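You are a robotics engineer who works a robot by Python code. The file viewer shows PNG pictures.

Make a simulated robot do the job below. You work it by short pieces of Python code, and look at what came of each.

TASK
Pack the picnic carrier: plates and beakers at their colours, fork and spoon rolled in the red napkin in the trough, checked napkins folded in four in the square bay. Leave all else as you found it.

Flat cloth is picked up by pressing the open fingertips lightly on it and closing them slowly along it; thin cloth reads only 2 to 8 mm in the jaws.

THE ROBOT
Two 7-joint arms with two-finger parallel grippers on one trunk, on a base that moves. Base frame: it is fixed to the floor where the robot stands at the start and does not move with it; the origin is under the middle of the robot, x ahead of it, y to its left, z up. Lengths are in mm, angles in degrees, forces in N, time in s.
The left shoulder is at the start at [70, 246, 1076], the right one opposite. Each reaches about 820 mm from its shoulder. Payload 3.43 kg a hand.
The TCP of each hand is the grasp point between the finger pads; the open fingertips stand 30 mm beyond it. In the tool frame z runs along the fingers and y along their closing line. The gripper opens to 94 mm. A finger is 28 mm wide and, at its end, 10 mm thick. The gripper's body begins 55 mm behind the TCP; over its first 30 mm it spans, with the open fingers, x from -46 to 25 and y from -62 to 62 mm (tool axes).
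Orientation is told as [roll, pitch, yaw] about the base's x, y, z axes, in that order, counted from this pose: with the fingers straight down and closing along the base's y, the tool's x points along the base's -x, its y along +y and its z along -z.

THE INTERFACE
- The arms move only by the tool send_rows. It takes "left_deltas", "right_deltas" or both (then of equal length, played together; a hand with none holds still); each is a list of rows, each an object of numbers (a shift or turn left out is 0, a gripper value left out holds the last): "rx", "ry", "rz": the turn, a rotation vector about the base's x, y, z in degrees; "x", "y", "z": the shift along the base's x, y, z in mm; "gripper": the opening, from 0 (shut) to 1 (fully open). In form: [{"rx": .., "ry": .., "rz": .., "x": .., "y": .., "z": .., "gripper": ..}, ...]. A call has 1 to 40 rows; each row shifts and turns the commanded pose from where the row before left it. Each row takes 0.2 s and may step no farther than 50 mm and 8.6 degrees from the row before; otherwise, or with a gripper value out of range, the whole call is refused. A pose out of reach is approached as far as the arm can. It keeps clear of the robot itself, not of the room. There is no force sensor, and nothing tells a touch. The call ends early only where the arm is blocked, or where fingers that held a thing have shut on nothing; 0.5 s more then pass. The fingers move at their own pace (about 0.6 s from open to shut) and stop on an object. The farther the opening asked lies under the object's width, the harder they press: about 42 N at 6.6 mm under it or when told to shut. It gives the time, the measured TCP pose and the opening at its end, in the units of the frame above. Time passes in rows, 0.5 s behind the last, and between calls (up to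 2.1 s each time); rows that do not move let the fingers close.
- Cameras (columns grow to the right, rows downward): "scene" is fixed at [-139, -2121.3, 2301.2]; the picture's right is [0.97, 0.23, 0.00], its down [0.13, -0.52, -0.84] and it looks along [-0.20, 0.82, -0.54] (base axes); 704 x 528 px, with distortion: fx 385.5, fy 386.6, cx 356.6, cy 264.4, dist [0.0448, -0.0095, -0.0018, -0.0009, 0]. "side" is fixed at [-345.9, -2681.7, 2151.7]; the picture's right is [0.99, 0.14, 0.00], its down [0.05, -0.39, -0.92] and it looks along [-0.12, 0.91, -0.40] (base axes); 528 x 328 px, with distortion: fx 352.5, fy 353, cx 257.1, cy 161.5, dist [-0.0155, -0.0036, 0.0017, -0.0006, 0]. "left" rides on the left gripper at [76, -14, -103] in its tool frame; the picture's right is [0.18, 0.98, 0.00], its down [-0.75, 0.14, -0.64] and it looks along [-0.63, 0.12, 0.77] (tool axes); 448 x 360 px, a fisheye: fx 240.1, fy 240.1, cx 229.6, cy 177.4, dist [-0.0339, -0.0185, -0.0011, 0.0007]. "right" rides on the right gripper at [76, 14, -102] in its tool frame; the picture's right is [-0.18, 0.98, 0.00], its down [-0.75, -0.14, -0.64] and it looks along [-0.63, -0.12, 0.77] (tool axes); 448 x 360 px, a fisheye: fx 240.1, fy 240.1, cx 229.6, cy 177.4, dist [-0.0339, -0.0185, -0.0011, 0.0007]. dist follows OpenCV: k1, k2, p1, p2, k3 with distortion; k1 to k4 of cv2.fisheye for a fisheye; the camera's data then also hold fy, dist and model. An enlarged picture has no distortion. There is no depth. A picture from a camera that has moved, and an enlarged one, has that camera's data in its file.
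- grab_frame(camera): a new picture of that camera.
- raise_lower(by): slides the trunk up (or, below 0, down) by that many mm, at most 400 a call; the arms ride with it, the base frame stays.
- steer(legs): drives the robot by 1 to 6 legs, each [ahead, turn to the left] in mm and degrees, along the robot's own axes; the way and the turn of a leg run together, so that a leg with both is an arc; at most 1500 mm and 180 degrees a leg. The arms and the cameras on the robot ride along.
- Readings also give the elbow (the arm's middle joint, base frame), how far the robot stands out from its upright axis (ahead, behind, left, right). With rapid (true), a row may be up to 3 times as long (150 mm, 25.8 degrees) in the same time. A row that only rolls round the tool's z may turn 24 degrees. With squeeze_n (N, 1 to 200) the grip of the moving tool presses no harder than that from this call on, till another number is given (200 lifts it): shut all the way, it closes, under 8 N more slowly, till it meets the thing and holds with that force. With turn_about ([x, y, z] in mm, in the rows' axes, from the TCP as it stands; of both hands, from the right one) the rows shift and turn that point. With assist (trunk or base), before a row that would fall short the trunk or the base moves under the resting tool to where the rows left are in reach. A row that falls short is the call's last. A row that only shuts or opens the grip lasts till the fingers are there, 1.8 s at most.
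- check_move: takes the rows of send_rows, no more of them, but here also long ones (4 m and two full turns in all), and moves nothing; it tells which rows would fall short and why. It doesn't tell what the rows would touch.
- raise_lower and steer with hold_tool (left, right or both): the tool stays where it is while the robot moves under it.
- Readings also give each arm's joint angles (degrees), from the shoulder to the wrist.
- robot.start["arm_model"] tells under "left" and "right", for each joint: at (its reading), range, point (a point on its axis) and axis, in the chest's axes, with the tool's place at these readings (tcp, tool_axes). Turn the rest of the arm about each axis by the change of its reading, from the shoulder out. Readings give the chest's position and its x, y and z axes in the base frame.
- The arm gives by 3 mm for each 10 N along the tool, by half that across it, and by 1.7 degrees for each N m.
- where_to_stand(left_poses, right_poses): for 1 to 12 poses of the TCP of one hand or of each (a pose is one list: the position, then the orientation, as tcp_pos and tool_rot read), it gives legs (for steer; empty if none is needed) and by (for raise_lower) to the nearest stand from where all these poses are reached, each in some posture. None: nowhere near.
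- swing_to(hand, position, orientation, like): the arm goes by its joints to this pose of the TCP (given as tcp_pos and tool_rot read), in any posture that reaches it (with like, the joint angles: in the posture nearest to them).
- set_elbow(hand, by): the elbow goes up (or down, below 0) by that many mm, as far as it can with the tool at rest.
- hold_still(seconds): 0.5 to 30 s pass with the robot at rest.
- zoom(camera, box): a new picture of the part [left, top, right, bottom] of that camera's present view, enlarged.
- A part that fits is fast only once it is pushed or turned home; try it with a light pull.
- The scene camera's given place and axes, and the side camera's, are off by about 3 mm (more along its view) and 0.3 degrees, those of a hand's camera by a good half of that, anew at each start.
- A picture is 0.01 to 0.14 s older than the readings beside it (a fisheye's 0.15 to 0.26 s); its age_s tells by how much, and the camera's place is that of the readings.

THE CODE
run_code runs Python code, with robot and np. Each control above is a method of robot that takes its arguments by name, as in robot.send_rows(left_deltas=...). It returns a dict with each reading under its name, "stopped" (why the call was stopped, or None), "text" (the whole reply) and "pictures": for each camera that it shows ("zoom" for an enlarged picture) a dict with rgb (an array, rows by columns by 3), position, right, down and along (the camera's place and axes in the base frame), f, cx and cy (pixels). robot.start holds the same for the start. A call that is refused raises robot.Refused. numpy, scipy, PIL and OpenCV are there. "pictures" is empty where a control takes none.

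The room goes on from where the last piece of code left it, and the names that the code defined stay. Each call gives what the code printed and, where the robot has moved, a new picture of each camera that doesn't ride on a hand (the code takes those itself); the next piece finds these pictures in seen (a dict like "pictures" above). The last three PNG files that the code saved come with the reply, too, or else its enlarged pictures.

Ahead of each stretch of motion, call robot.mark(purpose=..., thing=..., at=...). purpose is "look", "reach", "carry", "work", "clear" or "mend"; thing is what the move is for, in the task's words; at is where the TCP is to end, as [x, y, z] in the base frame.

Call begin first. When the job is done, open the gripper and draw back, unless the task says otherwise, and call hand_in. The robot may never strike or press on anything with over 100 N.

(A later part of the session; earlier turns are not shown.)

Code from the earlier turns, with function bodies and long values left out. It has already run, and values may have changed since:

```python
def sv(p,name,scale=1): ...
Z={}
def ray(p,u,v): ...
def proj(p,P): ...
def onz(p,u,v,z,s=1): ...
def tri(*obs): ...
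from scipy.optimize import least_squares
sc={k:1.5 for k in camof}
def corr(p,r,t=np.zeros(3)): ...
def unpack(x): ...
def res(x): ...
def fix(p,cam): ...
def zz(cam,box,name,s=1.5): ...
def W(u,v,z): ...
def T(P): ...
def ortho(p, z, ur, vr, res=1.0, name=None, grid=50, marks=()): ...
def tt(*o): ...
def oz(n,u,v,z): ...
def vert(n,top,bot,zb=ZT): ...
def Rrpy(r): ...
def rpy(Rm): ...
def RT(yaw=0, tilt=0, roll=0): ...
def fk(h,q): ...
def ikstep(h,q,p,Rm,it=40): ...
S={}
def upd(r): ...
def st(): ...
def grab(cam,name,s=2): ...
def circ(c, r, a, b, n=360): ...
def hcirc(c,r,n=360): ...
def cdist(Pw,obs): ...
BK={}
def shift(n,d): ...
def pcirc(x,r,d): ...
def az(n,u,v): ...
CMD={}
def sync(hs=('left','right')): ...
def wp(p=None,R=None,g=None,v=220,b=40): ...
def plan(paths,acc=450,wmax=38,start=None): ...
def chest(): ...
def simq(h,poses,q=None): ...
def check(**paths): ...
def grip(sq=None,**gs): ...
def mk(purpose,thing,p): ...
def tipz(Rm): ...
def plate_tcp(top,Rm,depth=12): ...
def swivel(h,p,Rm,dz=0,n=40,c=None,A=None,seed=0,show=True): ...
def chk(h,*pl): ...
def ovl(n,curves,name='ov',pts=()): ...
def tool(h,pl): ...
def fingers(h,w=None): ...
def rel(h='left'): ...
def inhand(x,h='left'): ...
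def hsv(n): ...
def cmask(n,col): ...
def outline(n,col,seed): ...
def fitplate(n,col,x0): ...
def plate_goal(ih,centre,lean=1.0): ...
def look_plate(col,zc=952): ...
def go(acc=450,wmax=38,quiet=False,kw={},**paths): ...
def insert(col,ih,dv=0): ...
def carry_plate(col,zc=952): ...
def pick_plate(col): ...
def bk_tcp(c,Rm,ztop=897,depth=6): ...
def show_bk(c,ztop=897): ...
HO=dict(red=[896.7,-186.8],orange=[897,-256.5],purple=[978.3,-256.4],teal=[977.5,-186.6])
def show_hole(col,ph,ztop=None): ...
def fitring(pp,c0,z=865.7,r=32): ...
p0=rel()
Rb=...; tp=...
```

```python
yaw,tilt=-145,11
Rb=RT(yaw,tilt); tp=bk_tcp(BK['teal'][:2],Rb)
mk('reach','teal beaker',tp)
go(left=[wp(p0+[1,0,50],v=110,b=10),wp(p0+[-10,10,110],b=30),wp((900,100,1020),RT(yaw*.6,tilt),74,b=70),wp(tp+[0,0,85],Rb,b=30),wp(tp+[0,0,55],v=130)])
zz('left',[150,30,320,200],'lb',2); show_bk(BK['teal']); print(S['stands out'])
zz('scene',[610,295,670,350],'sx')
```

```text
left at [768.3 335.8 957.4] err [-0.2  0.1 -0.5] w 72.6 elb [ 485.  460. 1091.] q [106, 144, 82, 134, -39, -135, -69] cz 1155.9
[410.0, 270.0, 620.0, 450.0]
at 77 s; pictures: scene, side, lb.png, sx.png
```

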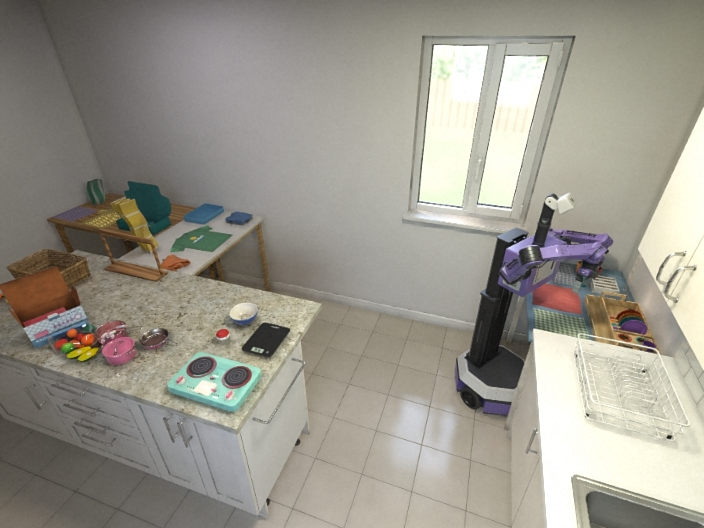

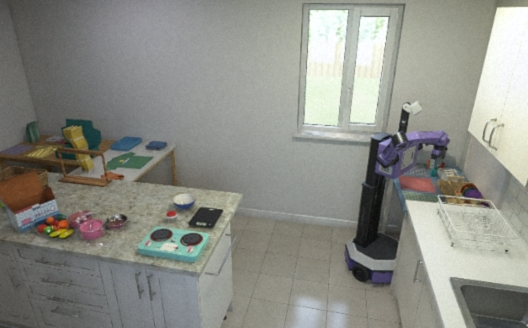

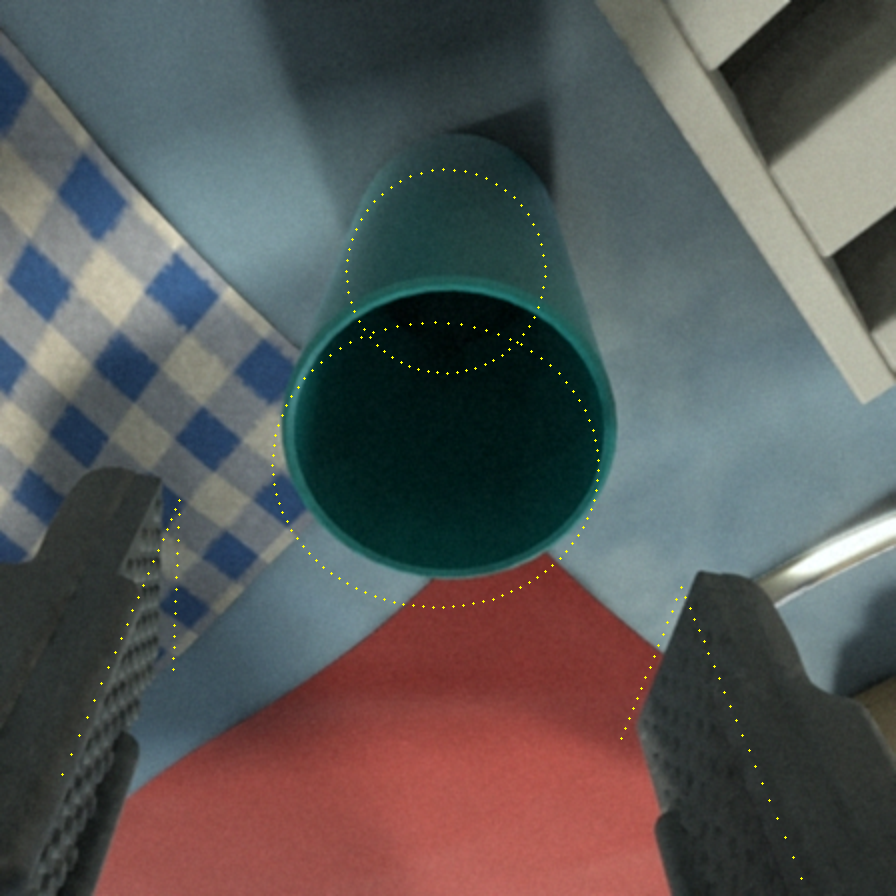

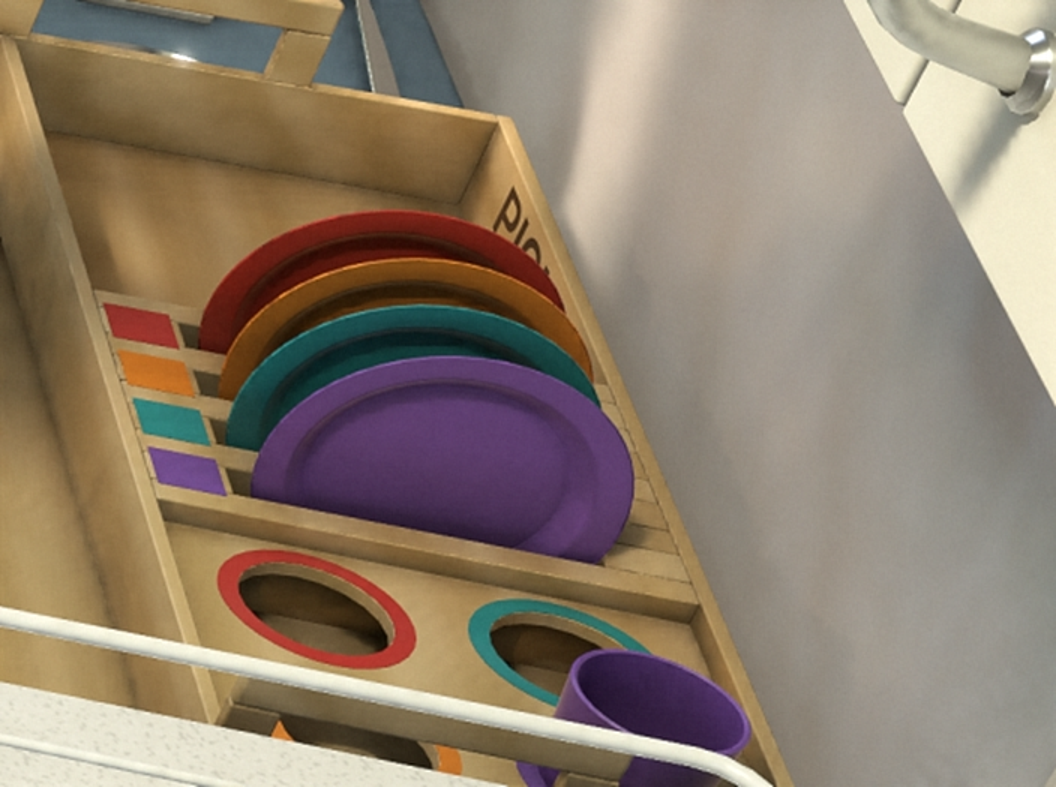

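```python
def campose(n,h='left'):
    Rm=Rrpy(S[h+'_tool_rot']); return Rm.T@(Z[n]['position']-np.array(S[h+'_tcp_pos'])), Rm.T@Z[n]['along'], Rm.T@Z[n]['right']
np.set_printoptions(precision=3)
print(campose('lb'),S['left_tool_rot'],rpy(CMD['left'][1]))
zz('left',[150,30,320,200],'lb',2); print(campose('lb')); show_bk(BK['teal'])
np.set_printoptions(precision=2)
```

```text
(array([  77.663,  -15.089, -102.402]), array([-0.63 ,  0.118,  0.767]), array([ 0.184,  0.983, -0.   ])) [-0.4, -11.3, -150.8] [   0.    -11.   -150.75]
(array([  77.663,  -15.089, -102.402]), array([-0.63 ,  0.118,  0.767]), array([ 0.184,  0.983, -0.   ]))
at 77 s; pictures: lb.png
```

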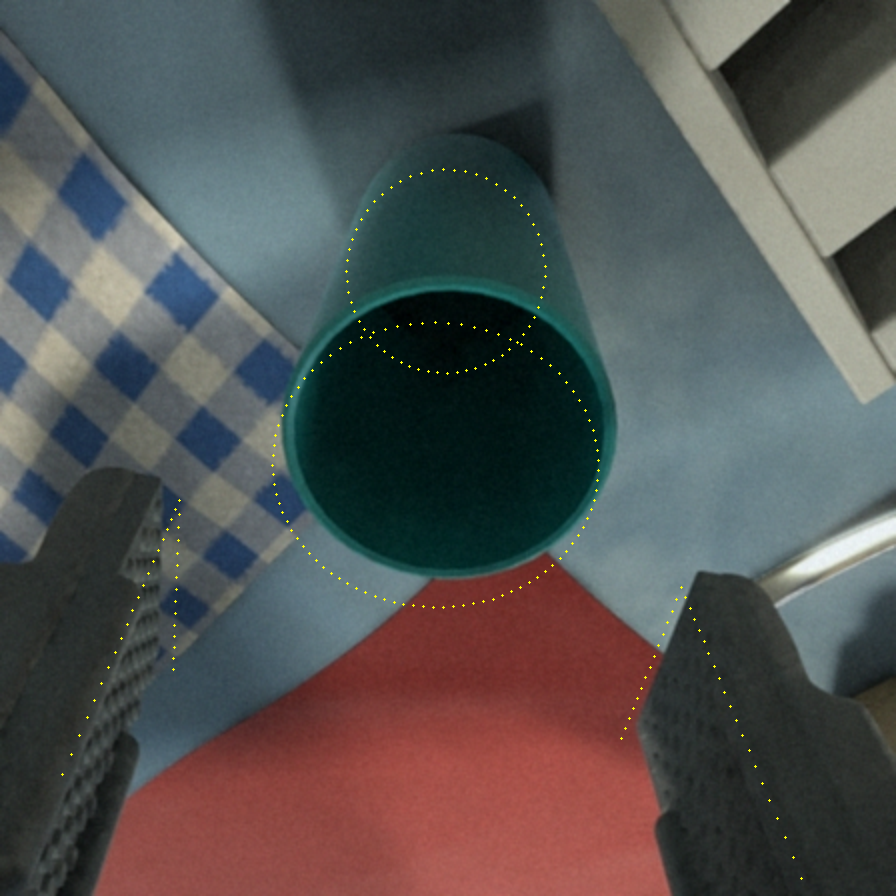

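```python
MT={'left':dict(p=np.array([76,-14,-103.]),along=np.array([-.6305,.118,.767]),right=np.array([.1835,.983,0])),
    'right':dict(p=np.array([76,14,-102.]),along=np.array([-.6315,-.118,.7665]),right=np.array([-.1835,.983,0]))}
def repose(n,h='left',pose=None):
    p,Rm=(pose or CMD[h])[:2]; m=MT[h]; a=m['along']/np.linalg.norm(m['along']); r=m['right']-a*(a@m['right']); r/=np.linalg.norm(r)
    q=dict(Z[n]); q.update(position=p+Rm@m['p'],along=Rm@a,right=Rm@r,down=Rm@np.cross(a,r)); Z[n]=q
def ctool(h,pl): return CMD[h][0]+np.atleast_2d(pl)@CMD[h][1].T
def f(y):
    MT['left']['p']=np.array([76+y[0],-14+y[1],-103]); repose('lb')
    uv=(proj(Z['lb'],ctool('left',[[14,-36.3-y[2],30],[14,36.3+y[2],30]]))+.5)*2-.5
    return (uv-[[160,477],[697,571]]).ravel()
s=least_squares(f,[0,0,0]); print(s.x,s.fun); f(s.x)
def fittop(pp,c0,z=897):
    s=least_squares(lambda y:np.r_[cdist(hcirc(y[:3],26.9),{'lb':pp}),(y[2]-z)/1],[*c0[:2],z]); print(s.x,np.abs(s.fun).max().round(2)); return s.x
ct=fittop([(282,430),(450,277),(617,425),(455,578),(330,325),(570,320),(330,530),(575,530)],BK['teal'])
```

```text
[-0.83 -0.49  2.21] [-0.    0.01  0.   -0.01]
[772.36 335.37 897.11] 0.41
at 77 s; pictures: none, as the robot has not moved
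```

```python
tp=bk_tcp(ct,Rb); Rh=RT(-48,tilt); HO['teal']=[975.5,-185.5]; ph=bk_tcp(HO['teal'],Rh,908)
mk('reach','teal beaker',tp)
go(left=[wp(tp+[0,0,38],v=80,b=8),wp(tp,v=100)])
grip(sq=15,left=0)
mk('carry','teal beaker',ph)
go(left=[wp(tp+[0,0,70],v=130,b=20),wp((880,180,1035),RT(-105,tilt),b=60),wp((935,20,1056),RT(-65,tilt),b=50),wp(ph+[-6,8,140],Rh,b=25),wp(ph+[0,0,52],v=120)])
def show_hole():
    zz('left',[150,30,320,230],'lb',2); repose('lb'); c=T(ctool('left',[0,0,6])[0])
    ovl('lb',[hcirc(c,26.9,90),hcirc(c-[0,0,74],21,60)]+[hcirc([*HO[k],865.7],r,70) for k in HO for r in(25,31.5)],'lb'); print('nominal top',c)
show_hole(); zz('scene',[610,285,675,350],'sx')
```

```text
left at [773.4 336.  902.4] err [ 0.1 -0.1 -0.5] w 72.6 elb [ 484.  459. 1086.] q [106, 144, 71, 131, -55, -122, -80] cz 1156.9
left width 52.2 at [773.1 336.  902.5] None
left at [ 974.5 -185.2  965.2] err [-0.3 -0.6 -0.7] w 52.2 elb [ 839.  158. 1135.] q [84, 34, 98, 77, -69, -101, 58] cz 1155.0
nominal top [ 975.5 -185.5  960. ]
at 86 s; pictures: scene, side, lb.png, sx.png
```

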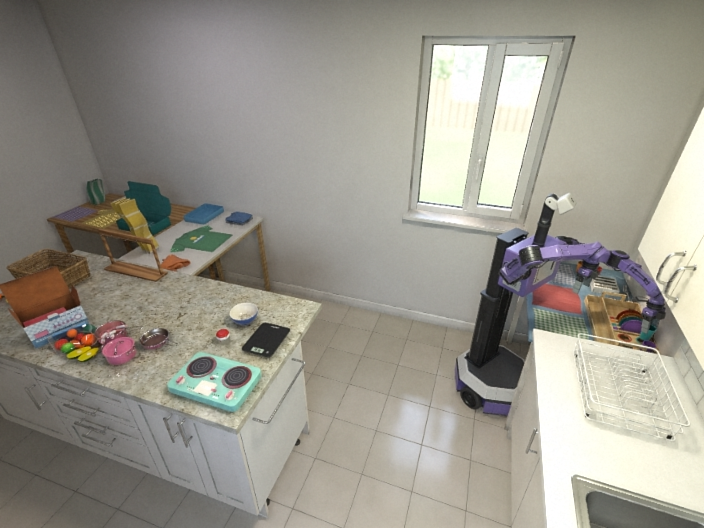

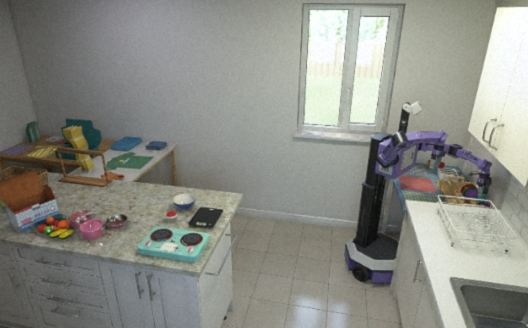

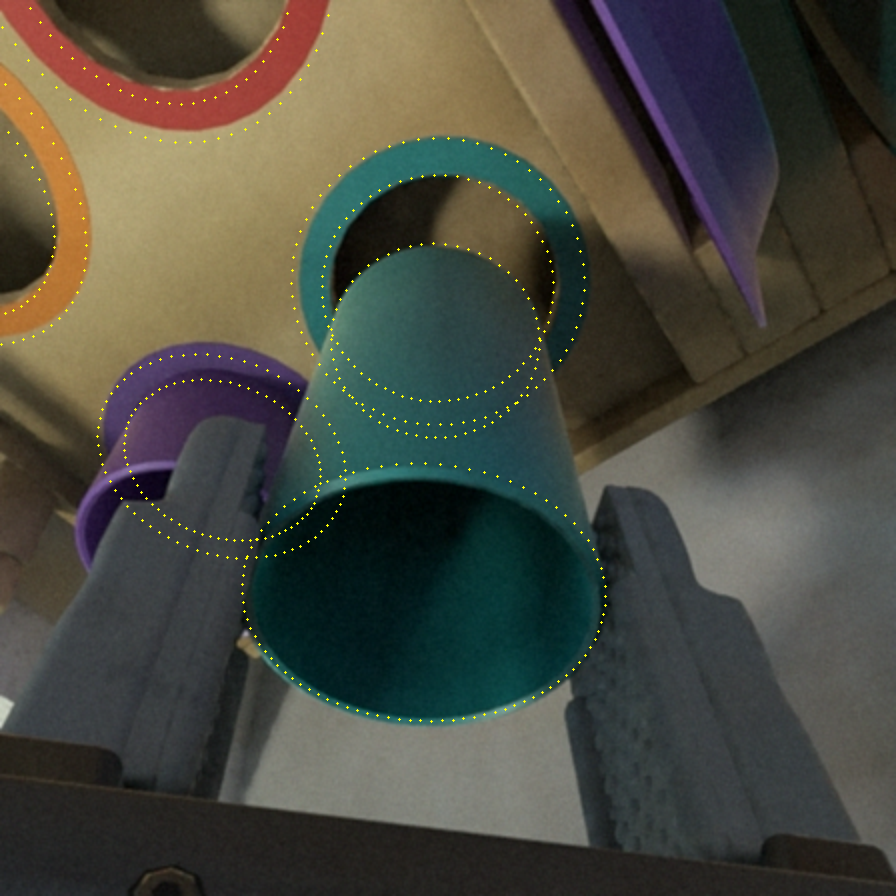

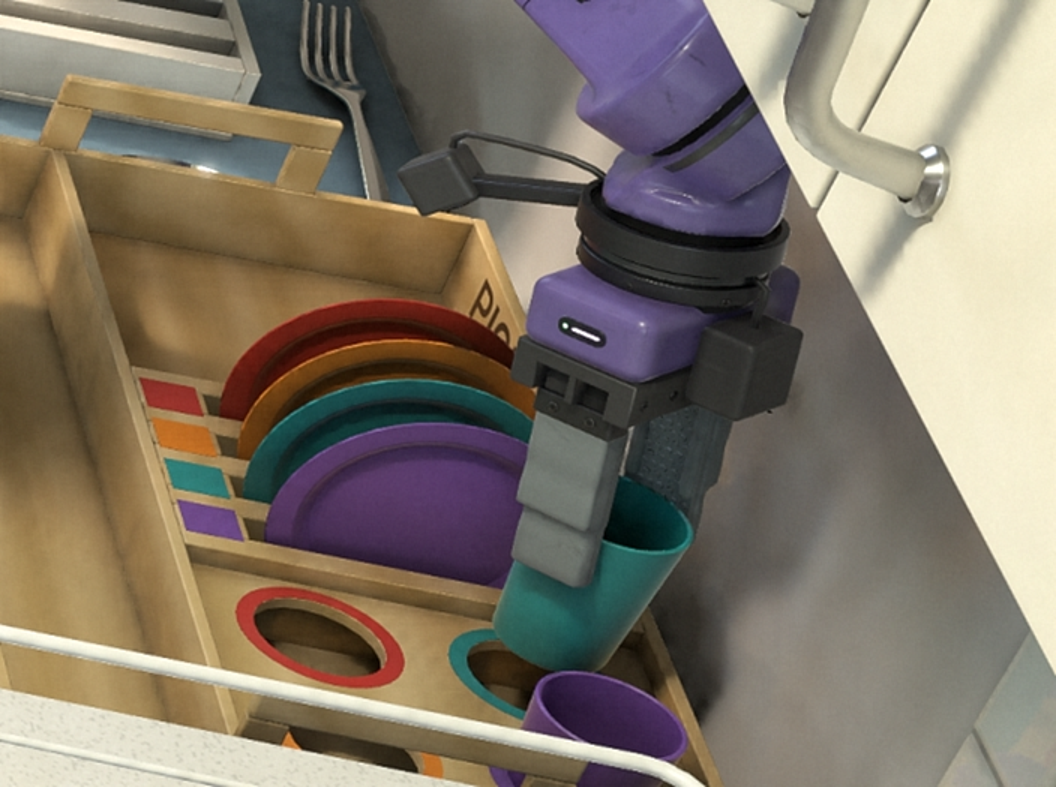

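```python
ph=bk_tcp(np.array(HO['teal'])+[.7,.5],Rh,908)
go(left=[wp(ph+[0,0,38],v=70,b=5),wp(ph,v=60)])
zz('left',[150,30,320,230],'lc',2)
mk('clear','teal beaker',ph+[0,0,100]); grip(left=58)
p0=rel(); Rb=RT(-60,0); tp=bk_tcp(BK['red'][:2]+[2,0],Rb)
mk('reach','red beaker',tp)
go(left=[wp(p0+[0,0,50],v=110,b=10),wp(p0+[-10,10,110],b=30),wp((910,150,1020),RT(-55,4),74,b=70),wp(tp+[0,0,85],Rb,b=30),wp(tp+[0,0,55],v=130)])
def look_bk(c):
    zz('left',[150,30,320,200],'lb',2); repose('lb'); ovl('lb',[hcirc([c[0],c[1],897],26.9,90),hcirc([c[0],c[1],823],21,60)],'lb')
look_bk(BK['red'][:2]+[2,0])
```

```text
left at [ 975.7 -184.6  913.3] err [ 0.3 -0.4 -0.6] w 52.2 elb [ 836.  158. 1111.] q [79, 34, 98, 76, -76, -94, 55] cz 1156.9
left width 58.2 at [ 975.8 -184.7  913. ] None
left at [855.3 470.2 957. ] err [-0.6 -0.3 -1. ] w 73.3 elb [ 521.  472. 1122.] q [100, 136, 86, 107, -56, -117, -16] cz 1156.2
at 93 s; pictures: scene, side, lc.png, lb.png
```

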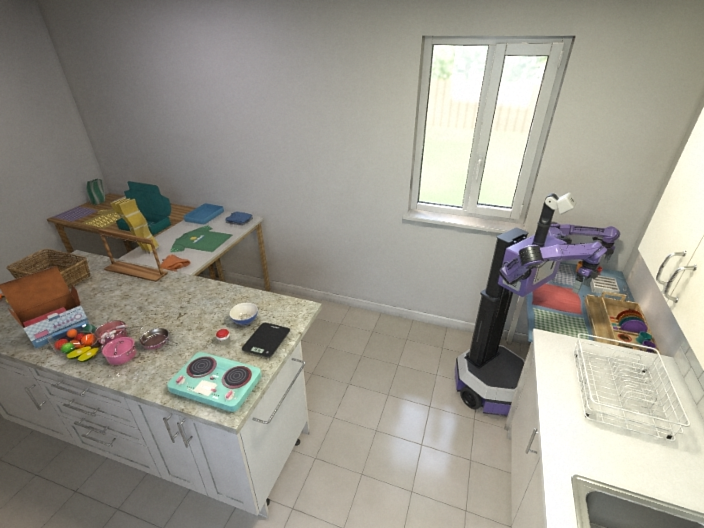

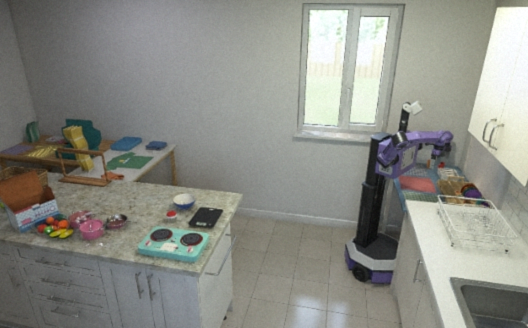

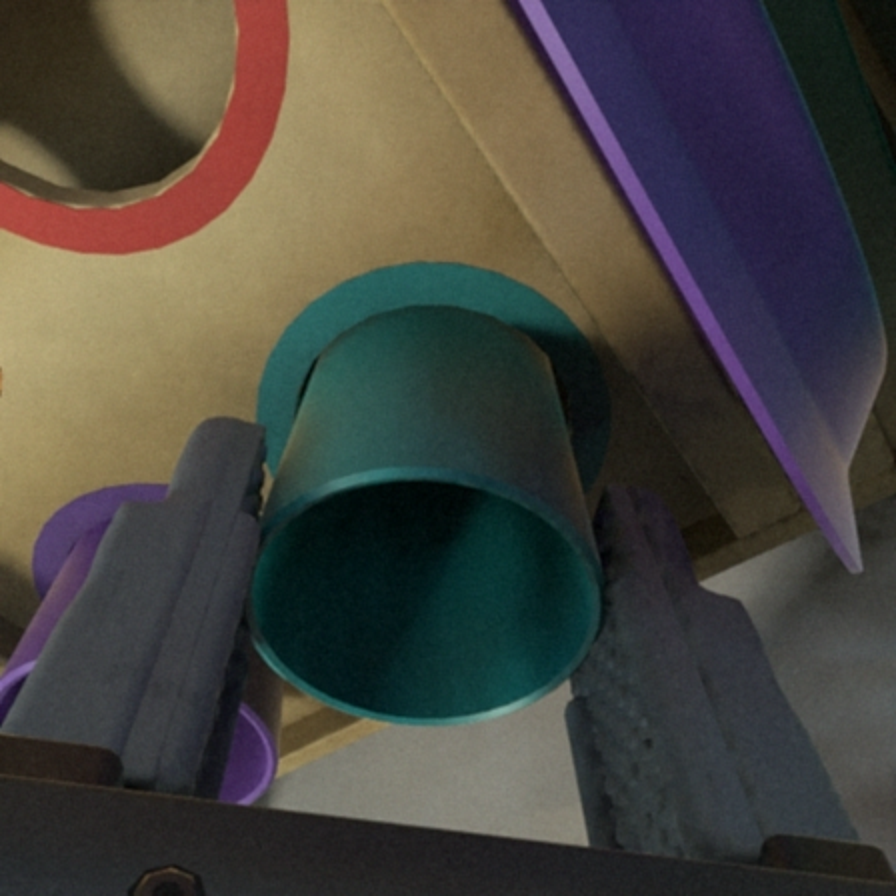

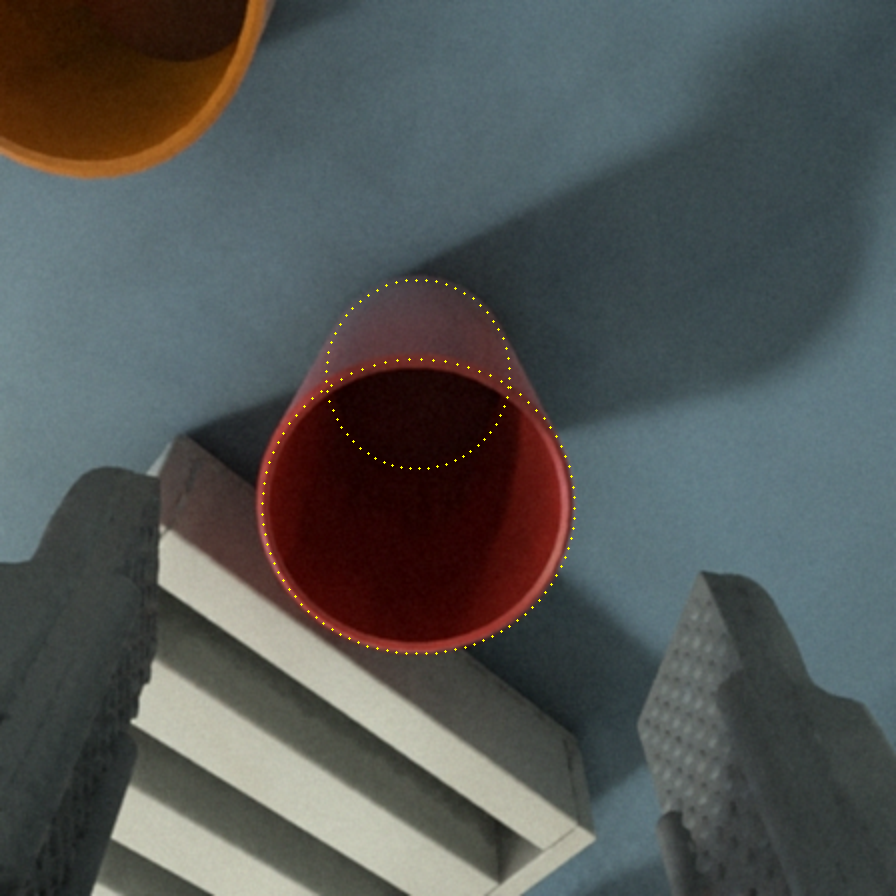

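```python
HO['red']=[894.8,-185.3]; HO['orange']=[895.5,-255.3]; HO['purple']=[976.5,-255.3]
tp=bk_tcp(BK['red'][:2]+[1.6,0],Rb); Rh=RT(-65,0); ph=bk_tcp(HO['red'],Rh,908)
go(left=[wp(tp,v=100)])
grip(sq=15,left=0)
mk('carry','red beaker',ph)
go(left=[wp(tp+[0,0,75],v=130,b=25),wp((870,200,1025),b=60),wp((880,20,1052),Rh,b=50),wp(ph+[0,5,138],b=25),wp(ph+[0,0,52],v=120)])
show_hole()
```

```text
left at [855.4 469.9 902.1] err [-0.  -0.6 -0.9] w 73.3 elb [ 521.  469. 1103.] q [104, 136, 76, 106, -66, -108, -21] cz 1156.2
left width 52.5 at [855.  469.9 902.2] None
left at [ 894.8 -186.   965.5] err [ 0.  -0.7 -0.5] w 52.5 elb [ 834.  142. 1111.] q [78, 31, 106, 84, -59, -122, 61] cz 1156.5
nominal top [ 894.8 -185.3  960. ]
at 101 s; pictures: scene, side, lb.png
```

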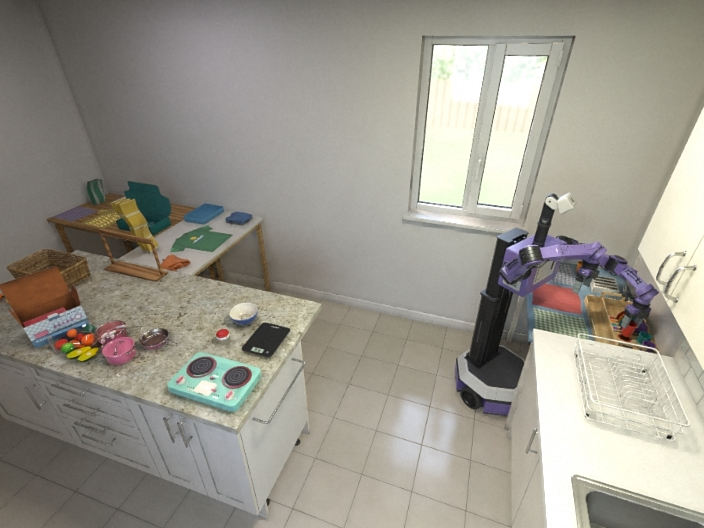

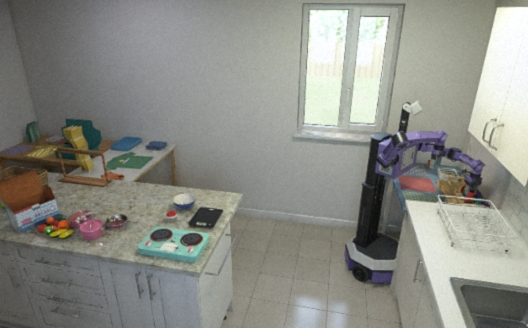

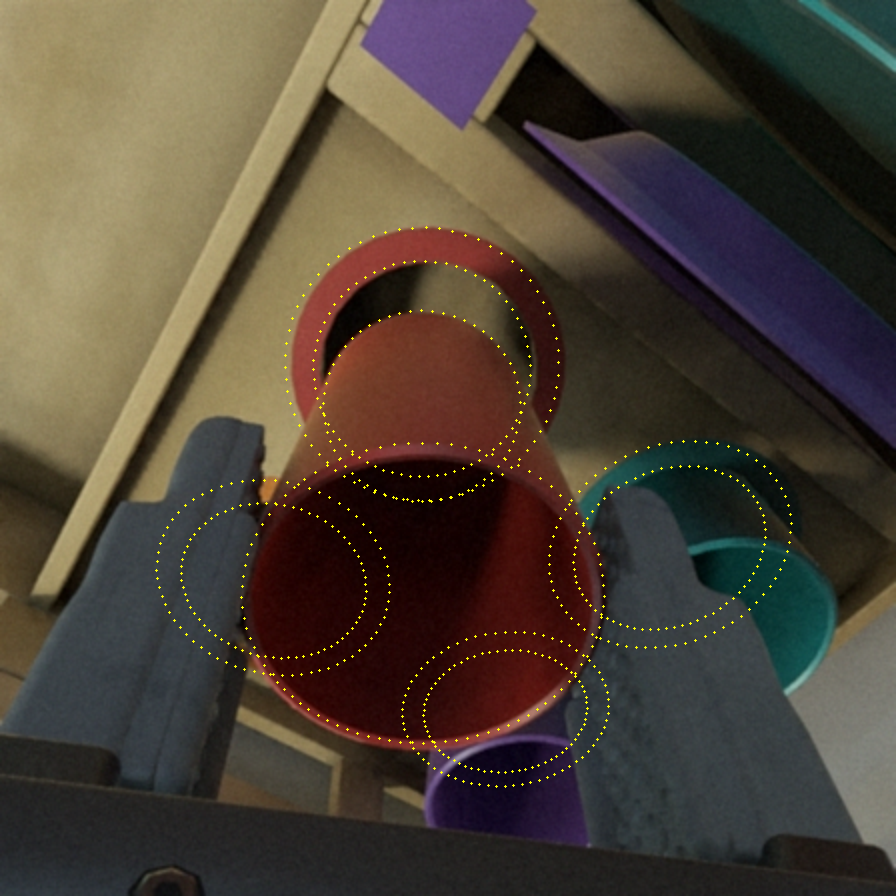

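```python
ph=bk_tcp(np.array(HO['red'])+[1.3,.6],Rh,908)
go(left=[wp(ph+[0,0,38],v=70,b=5),wp(ph,v=60)])
zz('left',[150,30,320,230],'lc',2)
mk('clear','red beaker',ph+[0,0,100]); grip(left=59)
p0=rel()
for yaw,tilt in((-40,0),(-160,10),(150,10)):
    Rb=RT(yaw,tilt); tp=bk_tcp(BK['orange'][:2]+[2,0],Rb); Rh=RT(-85,tilt); ph=bk_tcp(HO['orange'],Rh,908)
    pin=[wp(p0+[0,0,50],v=110,b=10),wp(p0+[-5,10,110],b=30),wp((880,200,1010),RT((yaw-65)/2,tilt),74,b=70),wp(tp+[10,0,80],Rb,b=30),wp(tp+[0,0,55],v=130)]
    print(yaw,tilt); check(left=pin); check(left=pin+[wp(tp),wp(tp+[10,0,70]),wp((870,220,1020),RT((yaw-65)/2,tilt)),wp((850,0,1040),Rh),wp(ph+[-5,0,120],Rh),wp(ph)])
```

```text
left at [ 895.9 -185.3  913. ] err [-0.2 -0.6 -1. ] w 52.5 elb [ 829.  144. 1084.] q [72, 30, 106, 83, -67, -116, 57] cz 1156.1
left width 58.6 at [ 895.9 -185.4  912.8] None
-40 0
left rows 23 qmin [  65.   30.   90.   83.  -66. -143.  -22.] qmax [114. 147. 112. 130. -44. -82.  69.] err 35.0 elbow v 143.0 473.0 z 1064.0
left hand would fall short: row 21, 22, 23 (row 21: joint 2 at its end (1 is at the shoulder); short by 36.0 mm and 1.0 degrees; another posture of the arm reaches the last pose; with assist the robot looks for a place from which the rows are in reach)
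left rows 47 qmin [  39.   13.   86.   64.  -74. -145.  -39.] qmax [116. 147. 117. 130. -37. -56.  69.] err 32.3 elbow v 63.0 473.0 z 1057.0
left hand would fall short: row 10, 11, 12, 13 (row 10: joint 2 at its end (1 is at the shoulder); short by 11.0 mm and 0.0 degrees; another posture of the arm reaches the last pose; with assist the robot looks for a place from which the rows are in reach)
-160 10
left rows 23 qmin [  63.   30.   88.   83.  -66. -128. -121.] qmax [  91.  145.  125.  125.  -37. -101.   65.] err 0.2 elbow v 143.0 470.0 z 1089.0
every row is in reach
left rows 47 qmin [  59.   18.   82.   74.  -83. -130. -123.] qmax [  95.  145.  133.  129.  -36. -101.   65.] err 0.2 elbow v 91.0 471.0 z 1041.0
every row is in reach
150 10
left rows 35 qmin [  51.   30.   93.   83.  -66. -127.   58.] qmax [ 91. 147. 106. 134. -45. -82. 172.] err 0.2 elbow v 143.0 474.0 z 1089.0
every row is in reach
left rows 77 qmin [  50.   23.   88.   74.  -73. -127.   28.] qmax [ 91. 147. 110. 137. -46. -76. 172.] err 0.2 elbow v 106.0 474.0 z 1089.0
every row is in reach
at 103 s; pictures: scene, side, lc.png
```

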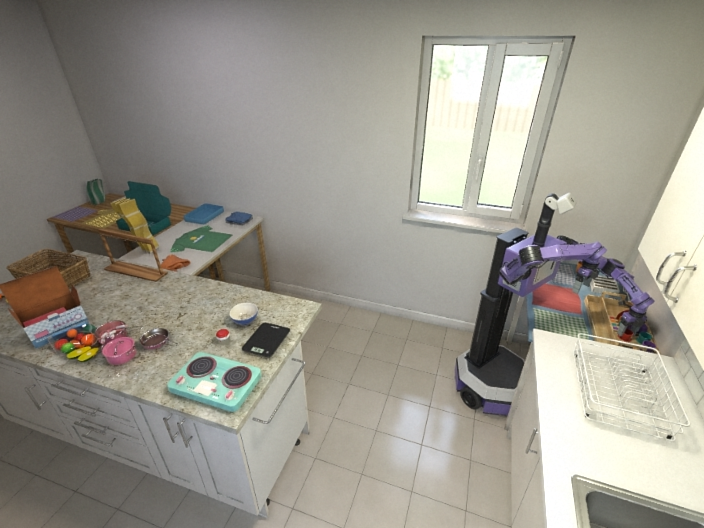

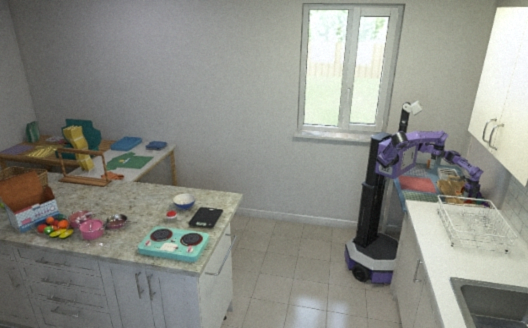

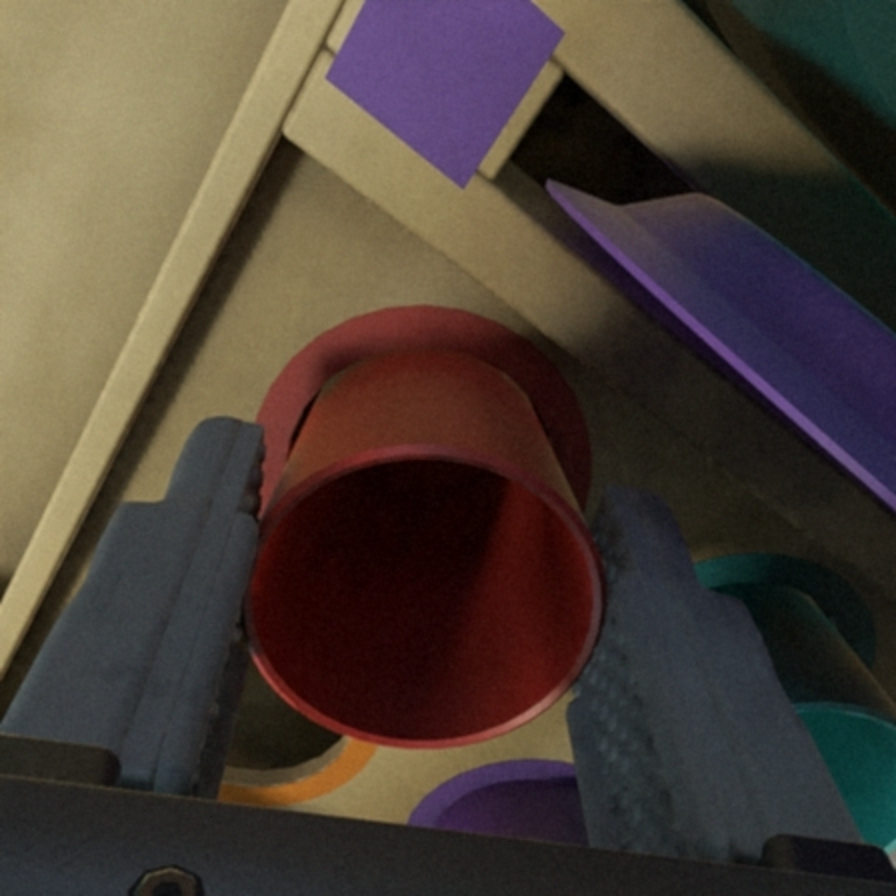

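```python
yaw,tilt=-165,12
Rb=RT(yaw,tilt); tp=bk_tcp(BK['orange'][:2]+[3,0],Rb)
mk('reach','orange beaker',tp)
go(left=[wp(p0+[0,0,50],v=110,b=10),wp(p0+[-5,10,110],b=30),wp((880,200,1010),RT((yaw-65)/2,tilt),74,b=70),wp(tp+[10,0,80],Rb,b=30),wp(tp+[0,0,55],v=130)])
look_bk(BK['orange'][:2]+[3,0])
```

```text
left at [773.  500.7 957.2] err [-1.  -0.3 -0.7] w 74.6 elb [ 479.  466. 1149.] q [92, 144, 88, 107, -45, -126, -123] cz 1156.3
at 108 s; pictures: scene, side, lb.png
```

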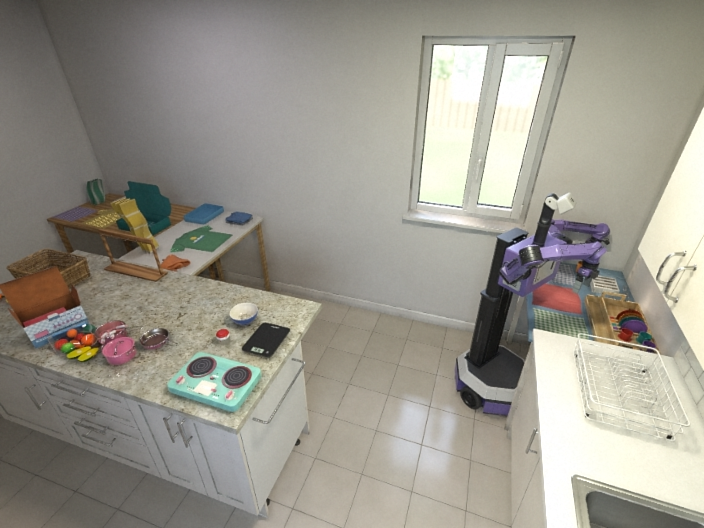

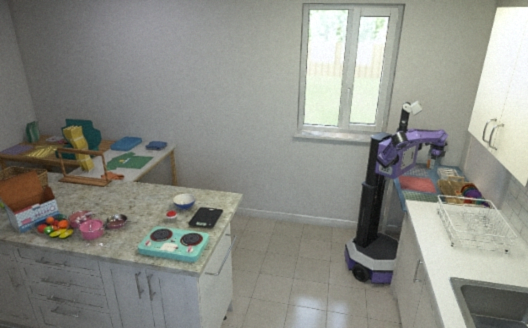

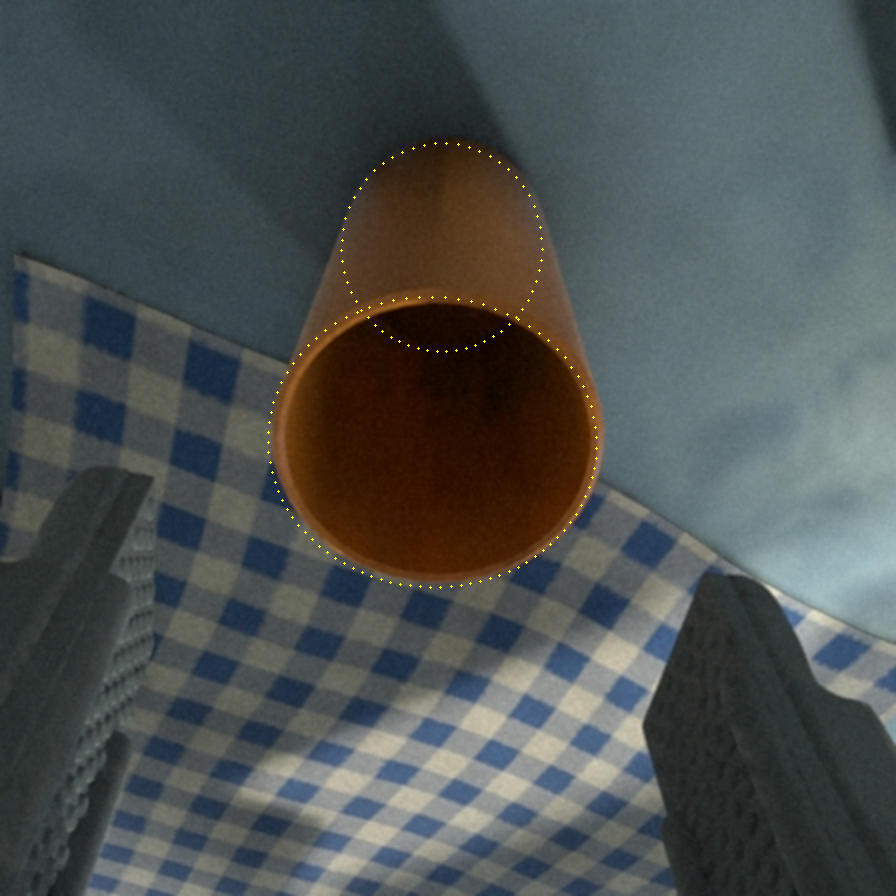

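```python
HO['orange']=[896.5,-254.8]
tp=bk_tcp([774,499.9],Rb); Rh=RT(-80,tilt); ph=bk_tcp(HO['orange'],Rh,908)
go(left=[wp(tp,v=100)])
grip(sq=15,left=0)
mk('carry','orange beaker',ph)
go(left=[wp(tp+[10,-5,70],v=130,b=25),wp((860,220,1015),RT(-115,tilt),b=60),wp((825,-20,1025),Rh,b=60),wp((835,-170,1020),b=40),wp(ph+[0,0,100],b=25),wp(ph+[0,0,52],v=120)])
show_hole()
```

```text
left at [774.9 499.8 902.3] err [-0.3 -0.5 -0.6] w 74.6 elb [ 482.  464. 1115.] q [99, 144, 78, 106, -54, -122, -126] cz 1155.2
left width 52.8 at [775.  499.7 902.8] None
left at [ 895.5 -254.6  965.7] err [-0.8 -1.  -0.2] w 52.8 elb [ 823.  109. 1091.] q [74, 23, 112, 78, -74, -109, 38] cz 1156.3
nominal top [ 896.5 -254.8  960. ]
at 117 s; pictures: scene, side, lb.png
```

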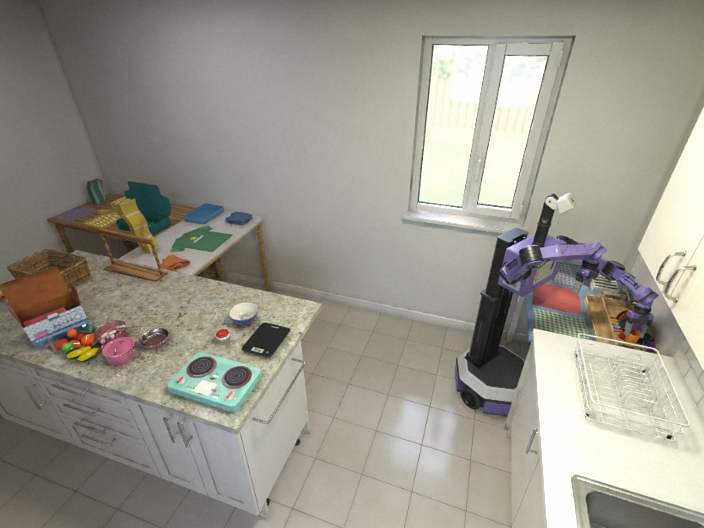

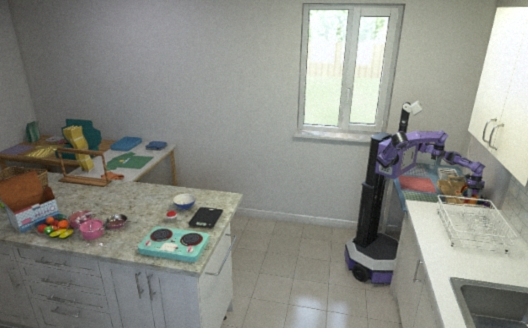

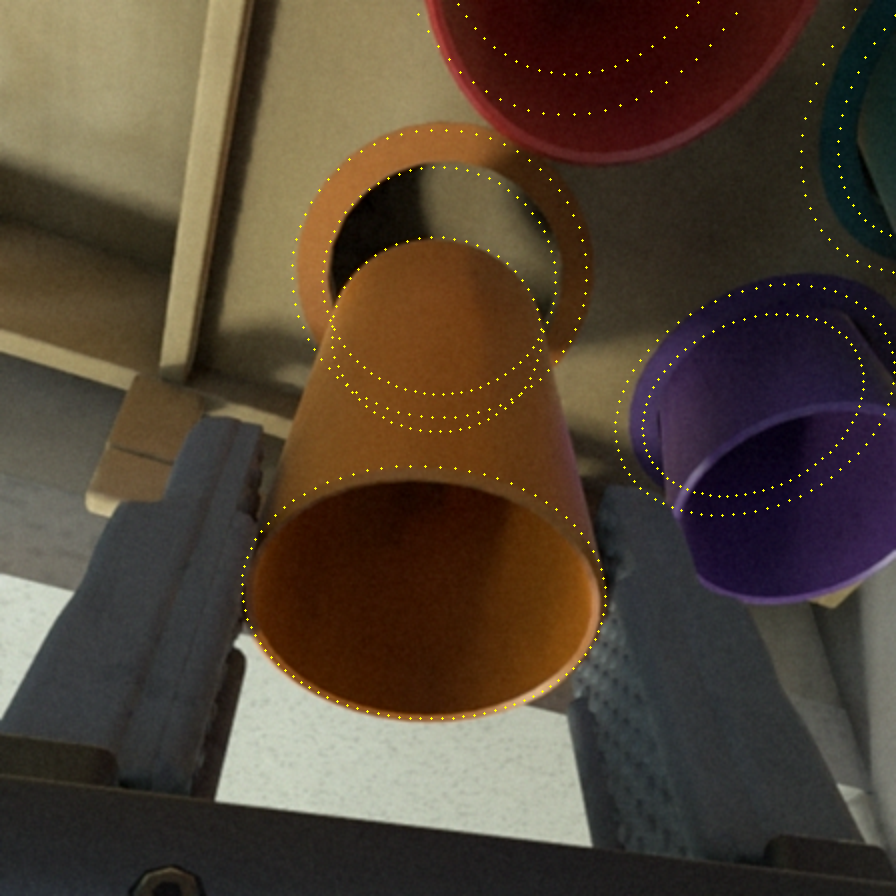

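```python
ph=bk_tcp(np.array(HO['orange'])+[.8,1.6],Rh,908)
go(left=[wp(ph+[0,0,38],v=70,b=5),wp(ph,v=60)])
zz('left',[150,30,320,230],'lc',2)
mk('clear','orange beaker',ph+[0,0,100]); grip(left=59)
zz('scene',[615,275,645,305],'sx')
zz('left',[0,0,448,360],'ld',2)
```

```text
left at [ 896.9 -252.7  914.3] err [-0.2 -0.7  0.4] w 52.8 elb [ 818.  113. 1067.] q [69, 23, 112, 77, -80, -103, 34] cz 1156.1
left width 58.9 at [ 897.1 -252.7  913.3] None
at 119 s; pictures: scene, side, lc.png, sx.png, ld.png
```

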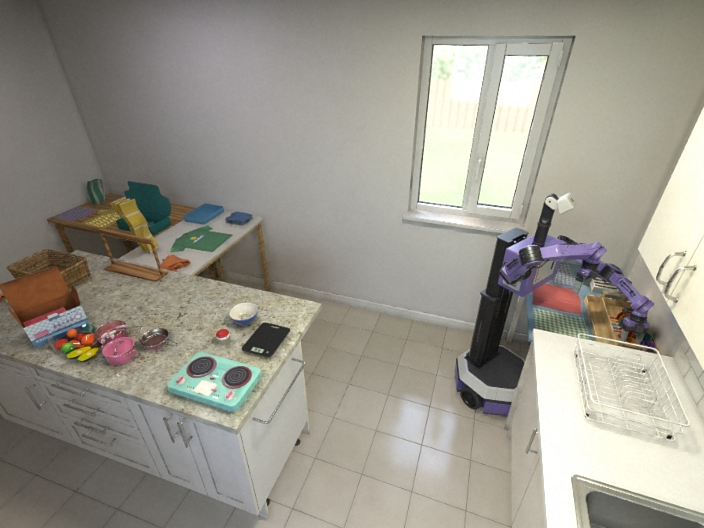

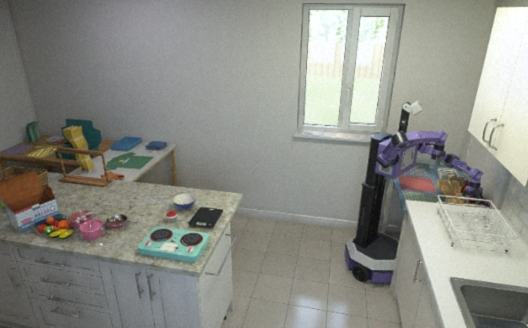

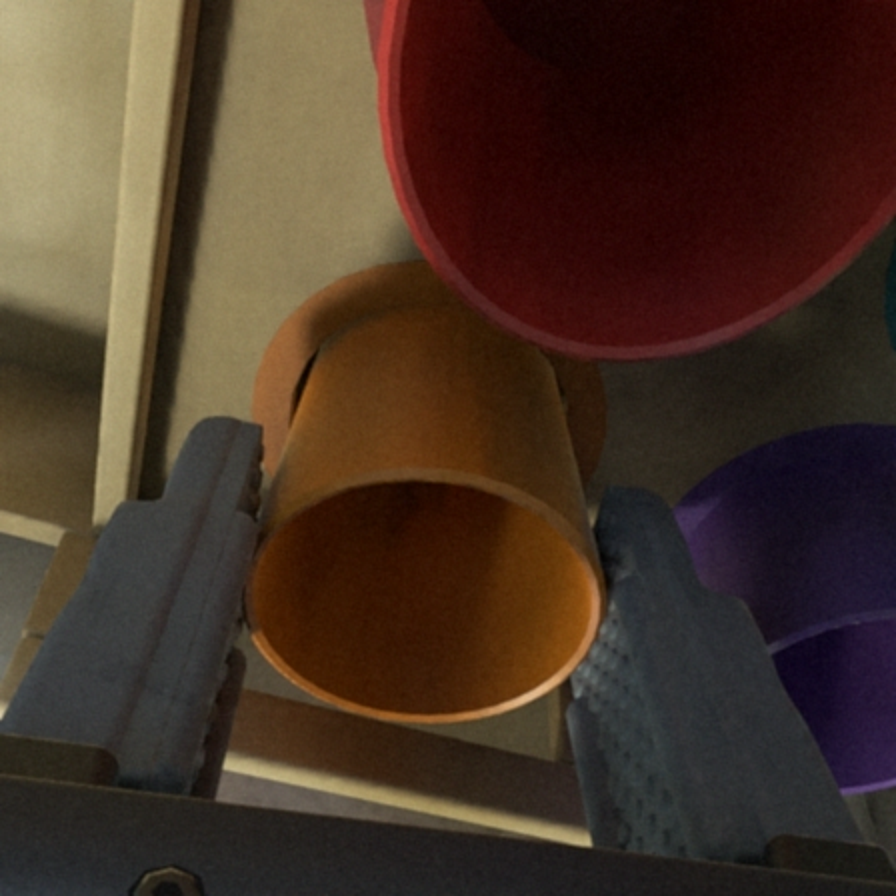

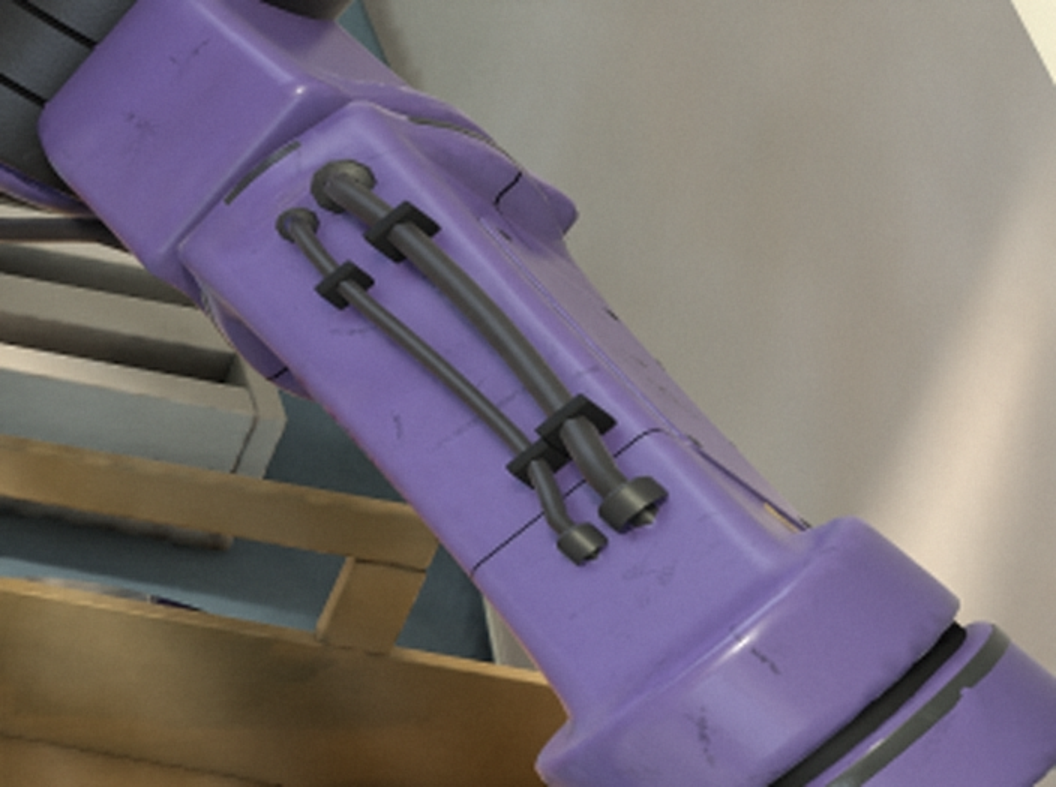

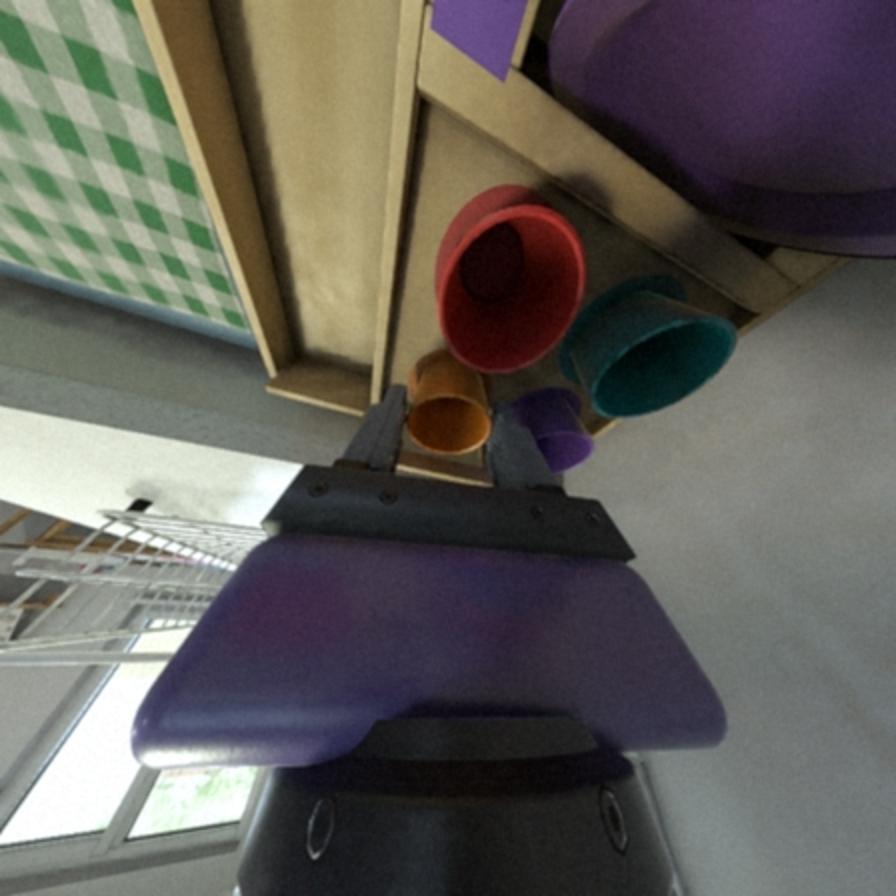

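```python
Z['l9m']=dict(Z['l9']); Z['l9m']['position']=Z['l9']['position']-W(0,3,0)
def t1(*o):
    X,r=tri(*[(Z[n],u,v,sc.get(n,1.5)) for n,u,v in o]); return T(X).round(1),r
print('tine near',t1(('l9m',586,592),('s10',843,519),('l5',551,769)))
print('tine far',t1(('l9m',570,637),('s10',920,531),('l5',543,807)))
print('neck',t1(('l9m',385,685),('s10',937,712),('l5',300,724)))
print('handle end',[oz('l9m',166,766,zq) for zq in(823,826,830)])
for zq in (824,830,836): print(zq,'spoon',oz('l9m',178,644,zq),oz('l9m',190,480,zq),oz('l6',594,585,zq),oz('l6',599,752,zq))
print('spoon neck',t1(('l9m',190,478),('l6',599,752)),'tip',t1(('l9m',178,644),('l6',603,808)),'end',t1(('l6',594,585),('s4',881,593),('r4',384,607)))
print('table back edge',oz('l9m',135,830,823),oz('l9m',600,648,823),oz('l9m',890,533,823))
```

```text
tine near (array([1004.2,  395. ,  841.6]), [0.5, 0.9, 1.0])
tine far (array([1023.7,  395.6,  841.5]), [0.6, 0.9, 0.4])
neck (array([1013.8,  312.5,  834.5]), [1.3, 1.5, 1.1])
handle end [array([1013.6,  200.7,  823. ]), array([1012.4,  199.4,  826. ]), array([1010.7,  197.7,  830. ])]
824 spoon [948.4 208.4 824. ] [882.9 214.7 824. ] [757.2 211.8 824. ] [892.5 200.2 824. ]
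830 spoon [947.1 205.7 830. ] [882.7 211.9 830. ] [755.8 214.8 830. ] [888.7 203.4 830. ]
836 spoon [945.8 203.  836. ] [882.5 209.1 836. ] [754.3 217.8 836. ] [884.9 206.6 836. ]
spoon neck (array([882.3, 208. , 839.1]), [0.7, 0.7]) tip (array([946.1, 203.3, 835.8]), [0.3, 0.3]) end (array([756.6, 211.3, 823.3]), [0.8, 1.0, 0.7])
table back edge [1049.1  179.1  823. ] [1045.9  432.8  823. ] [1043.7  546.3  823. ]
at 119 s; pictures: none, as the robot has not moved
```

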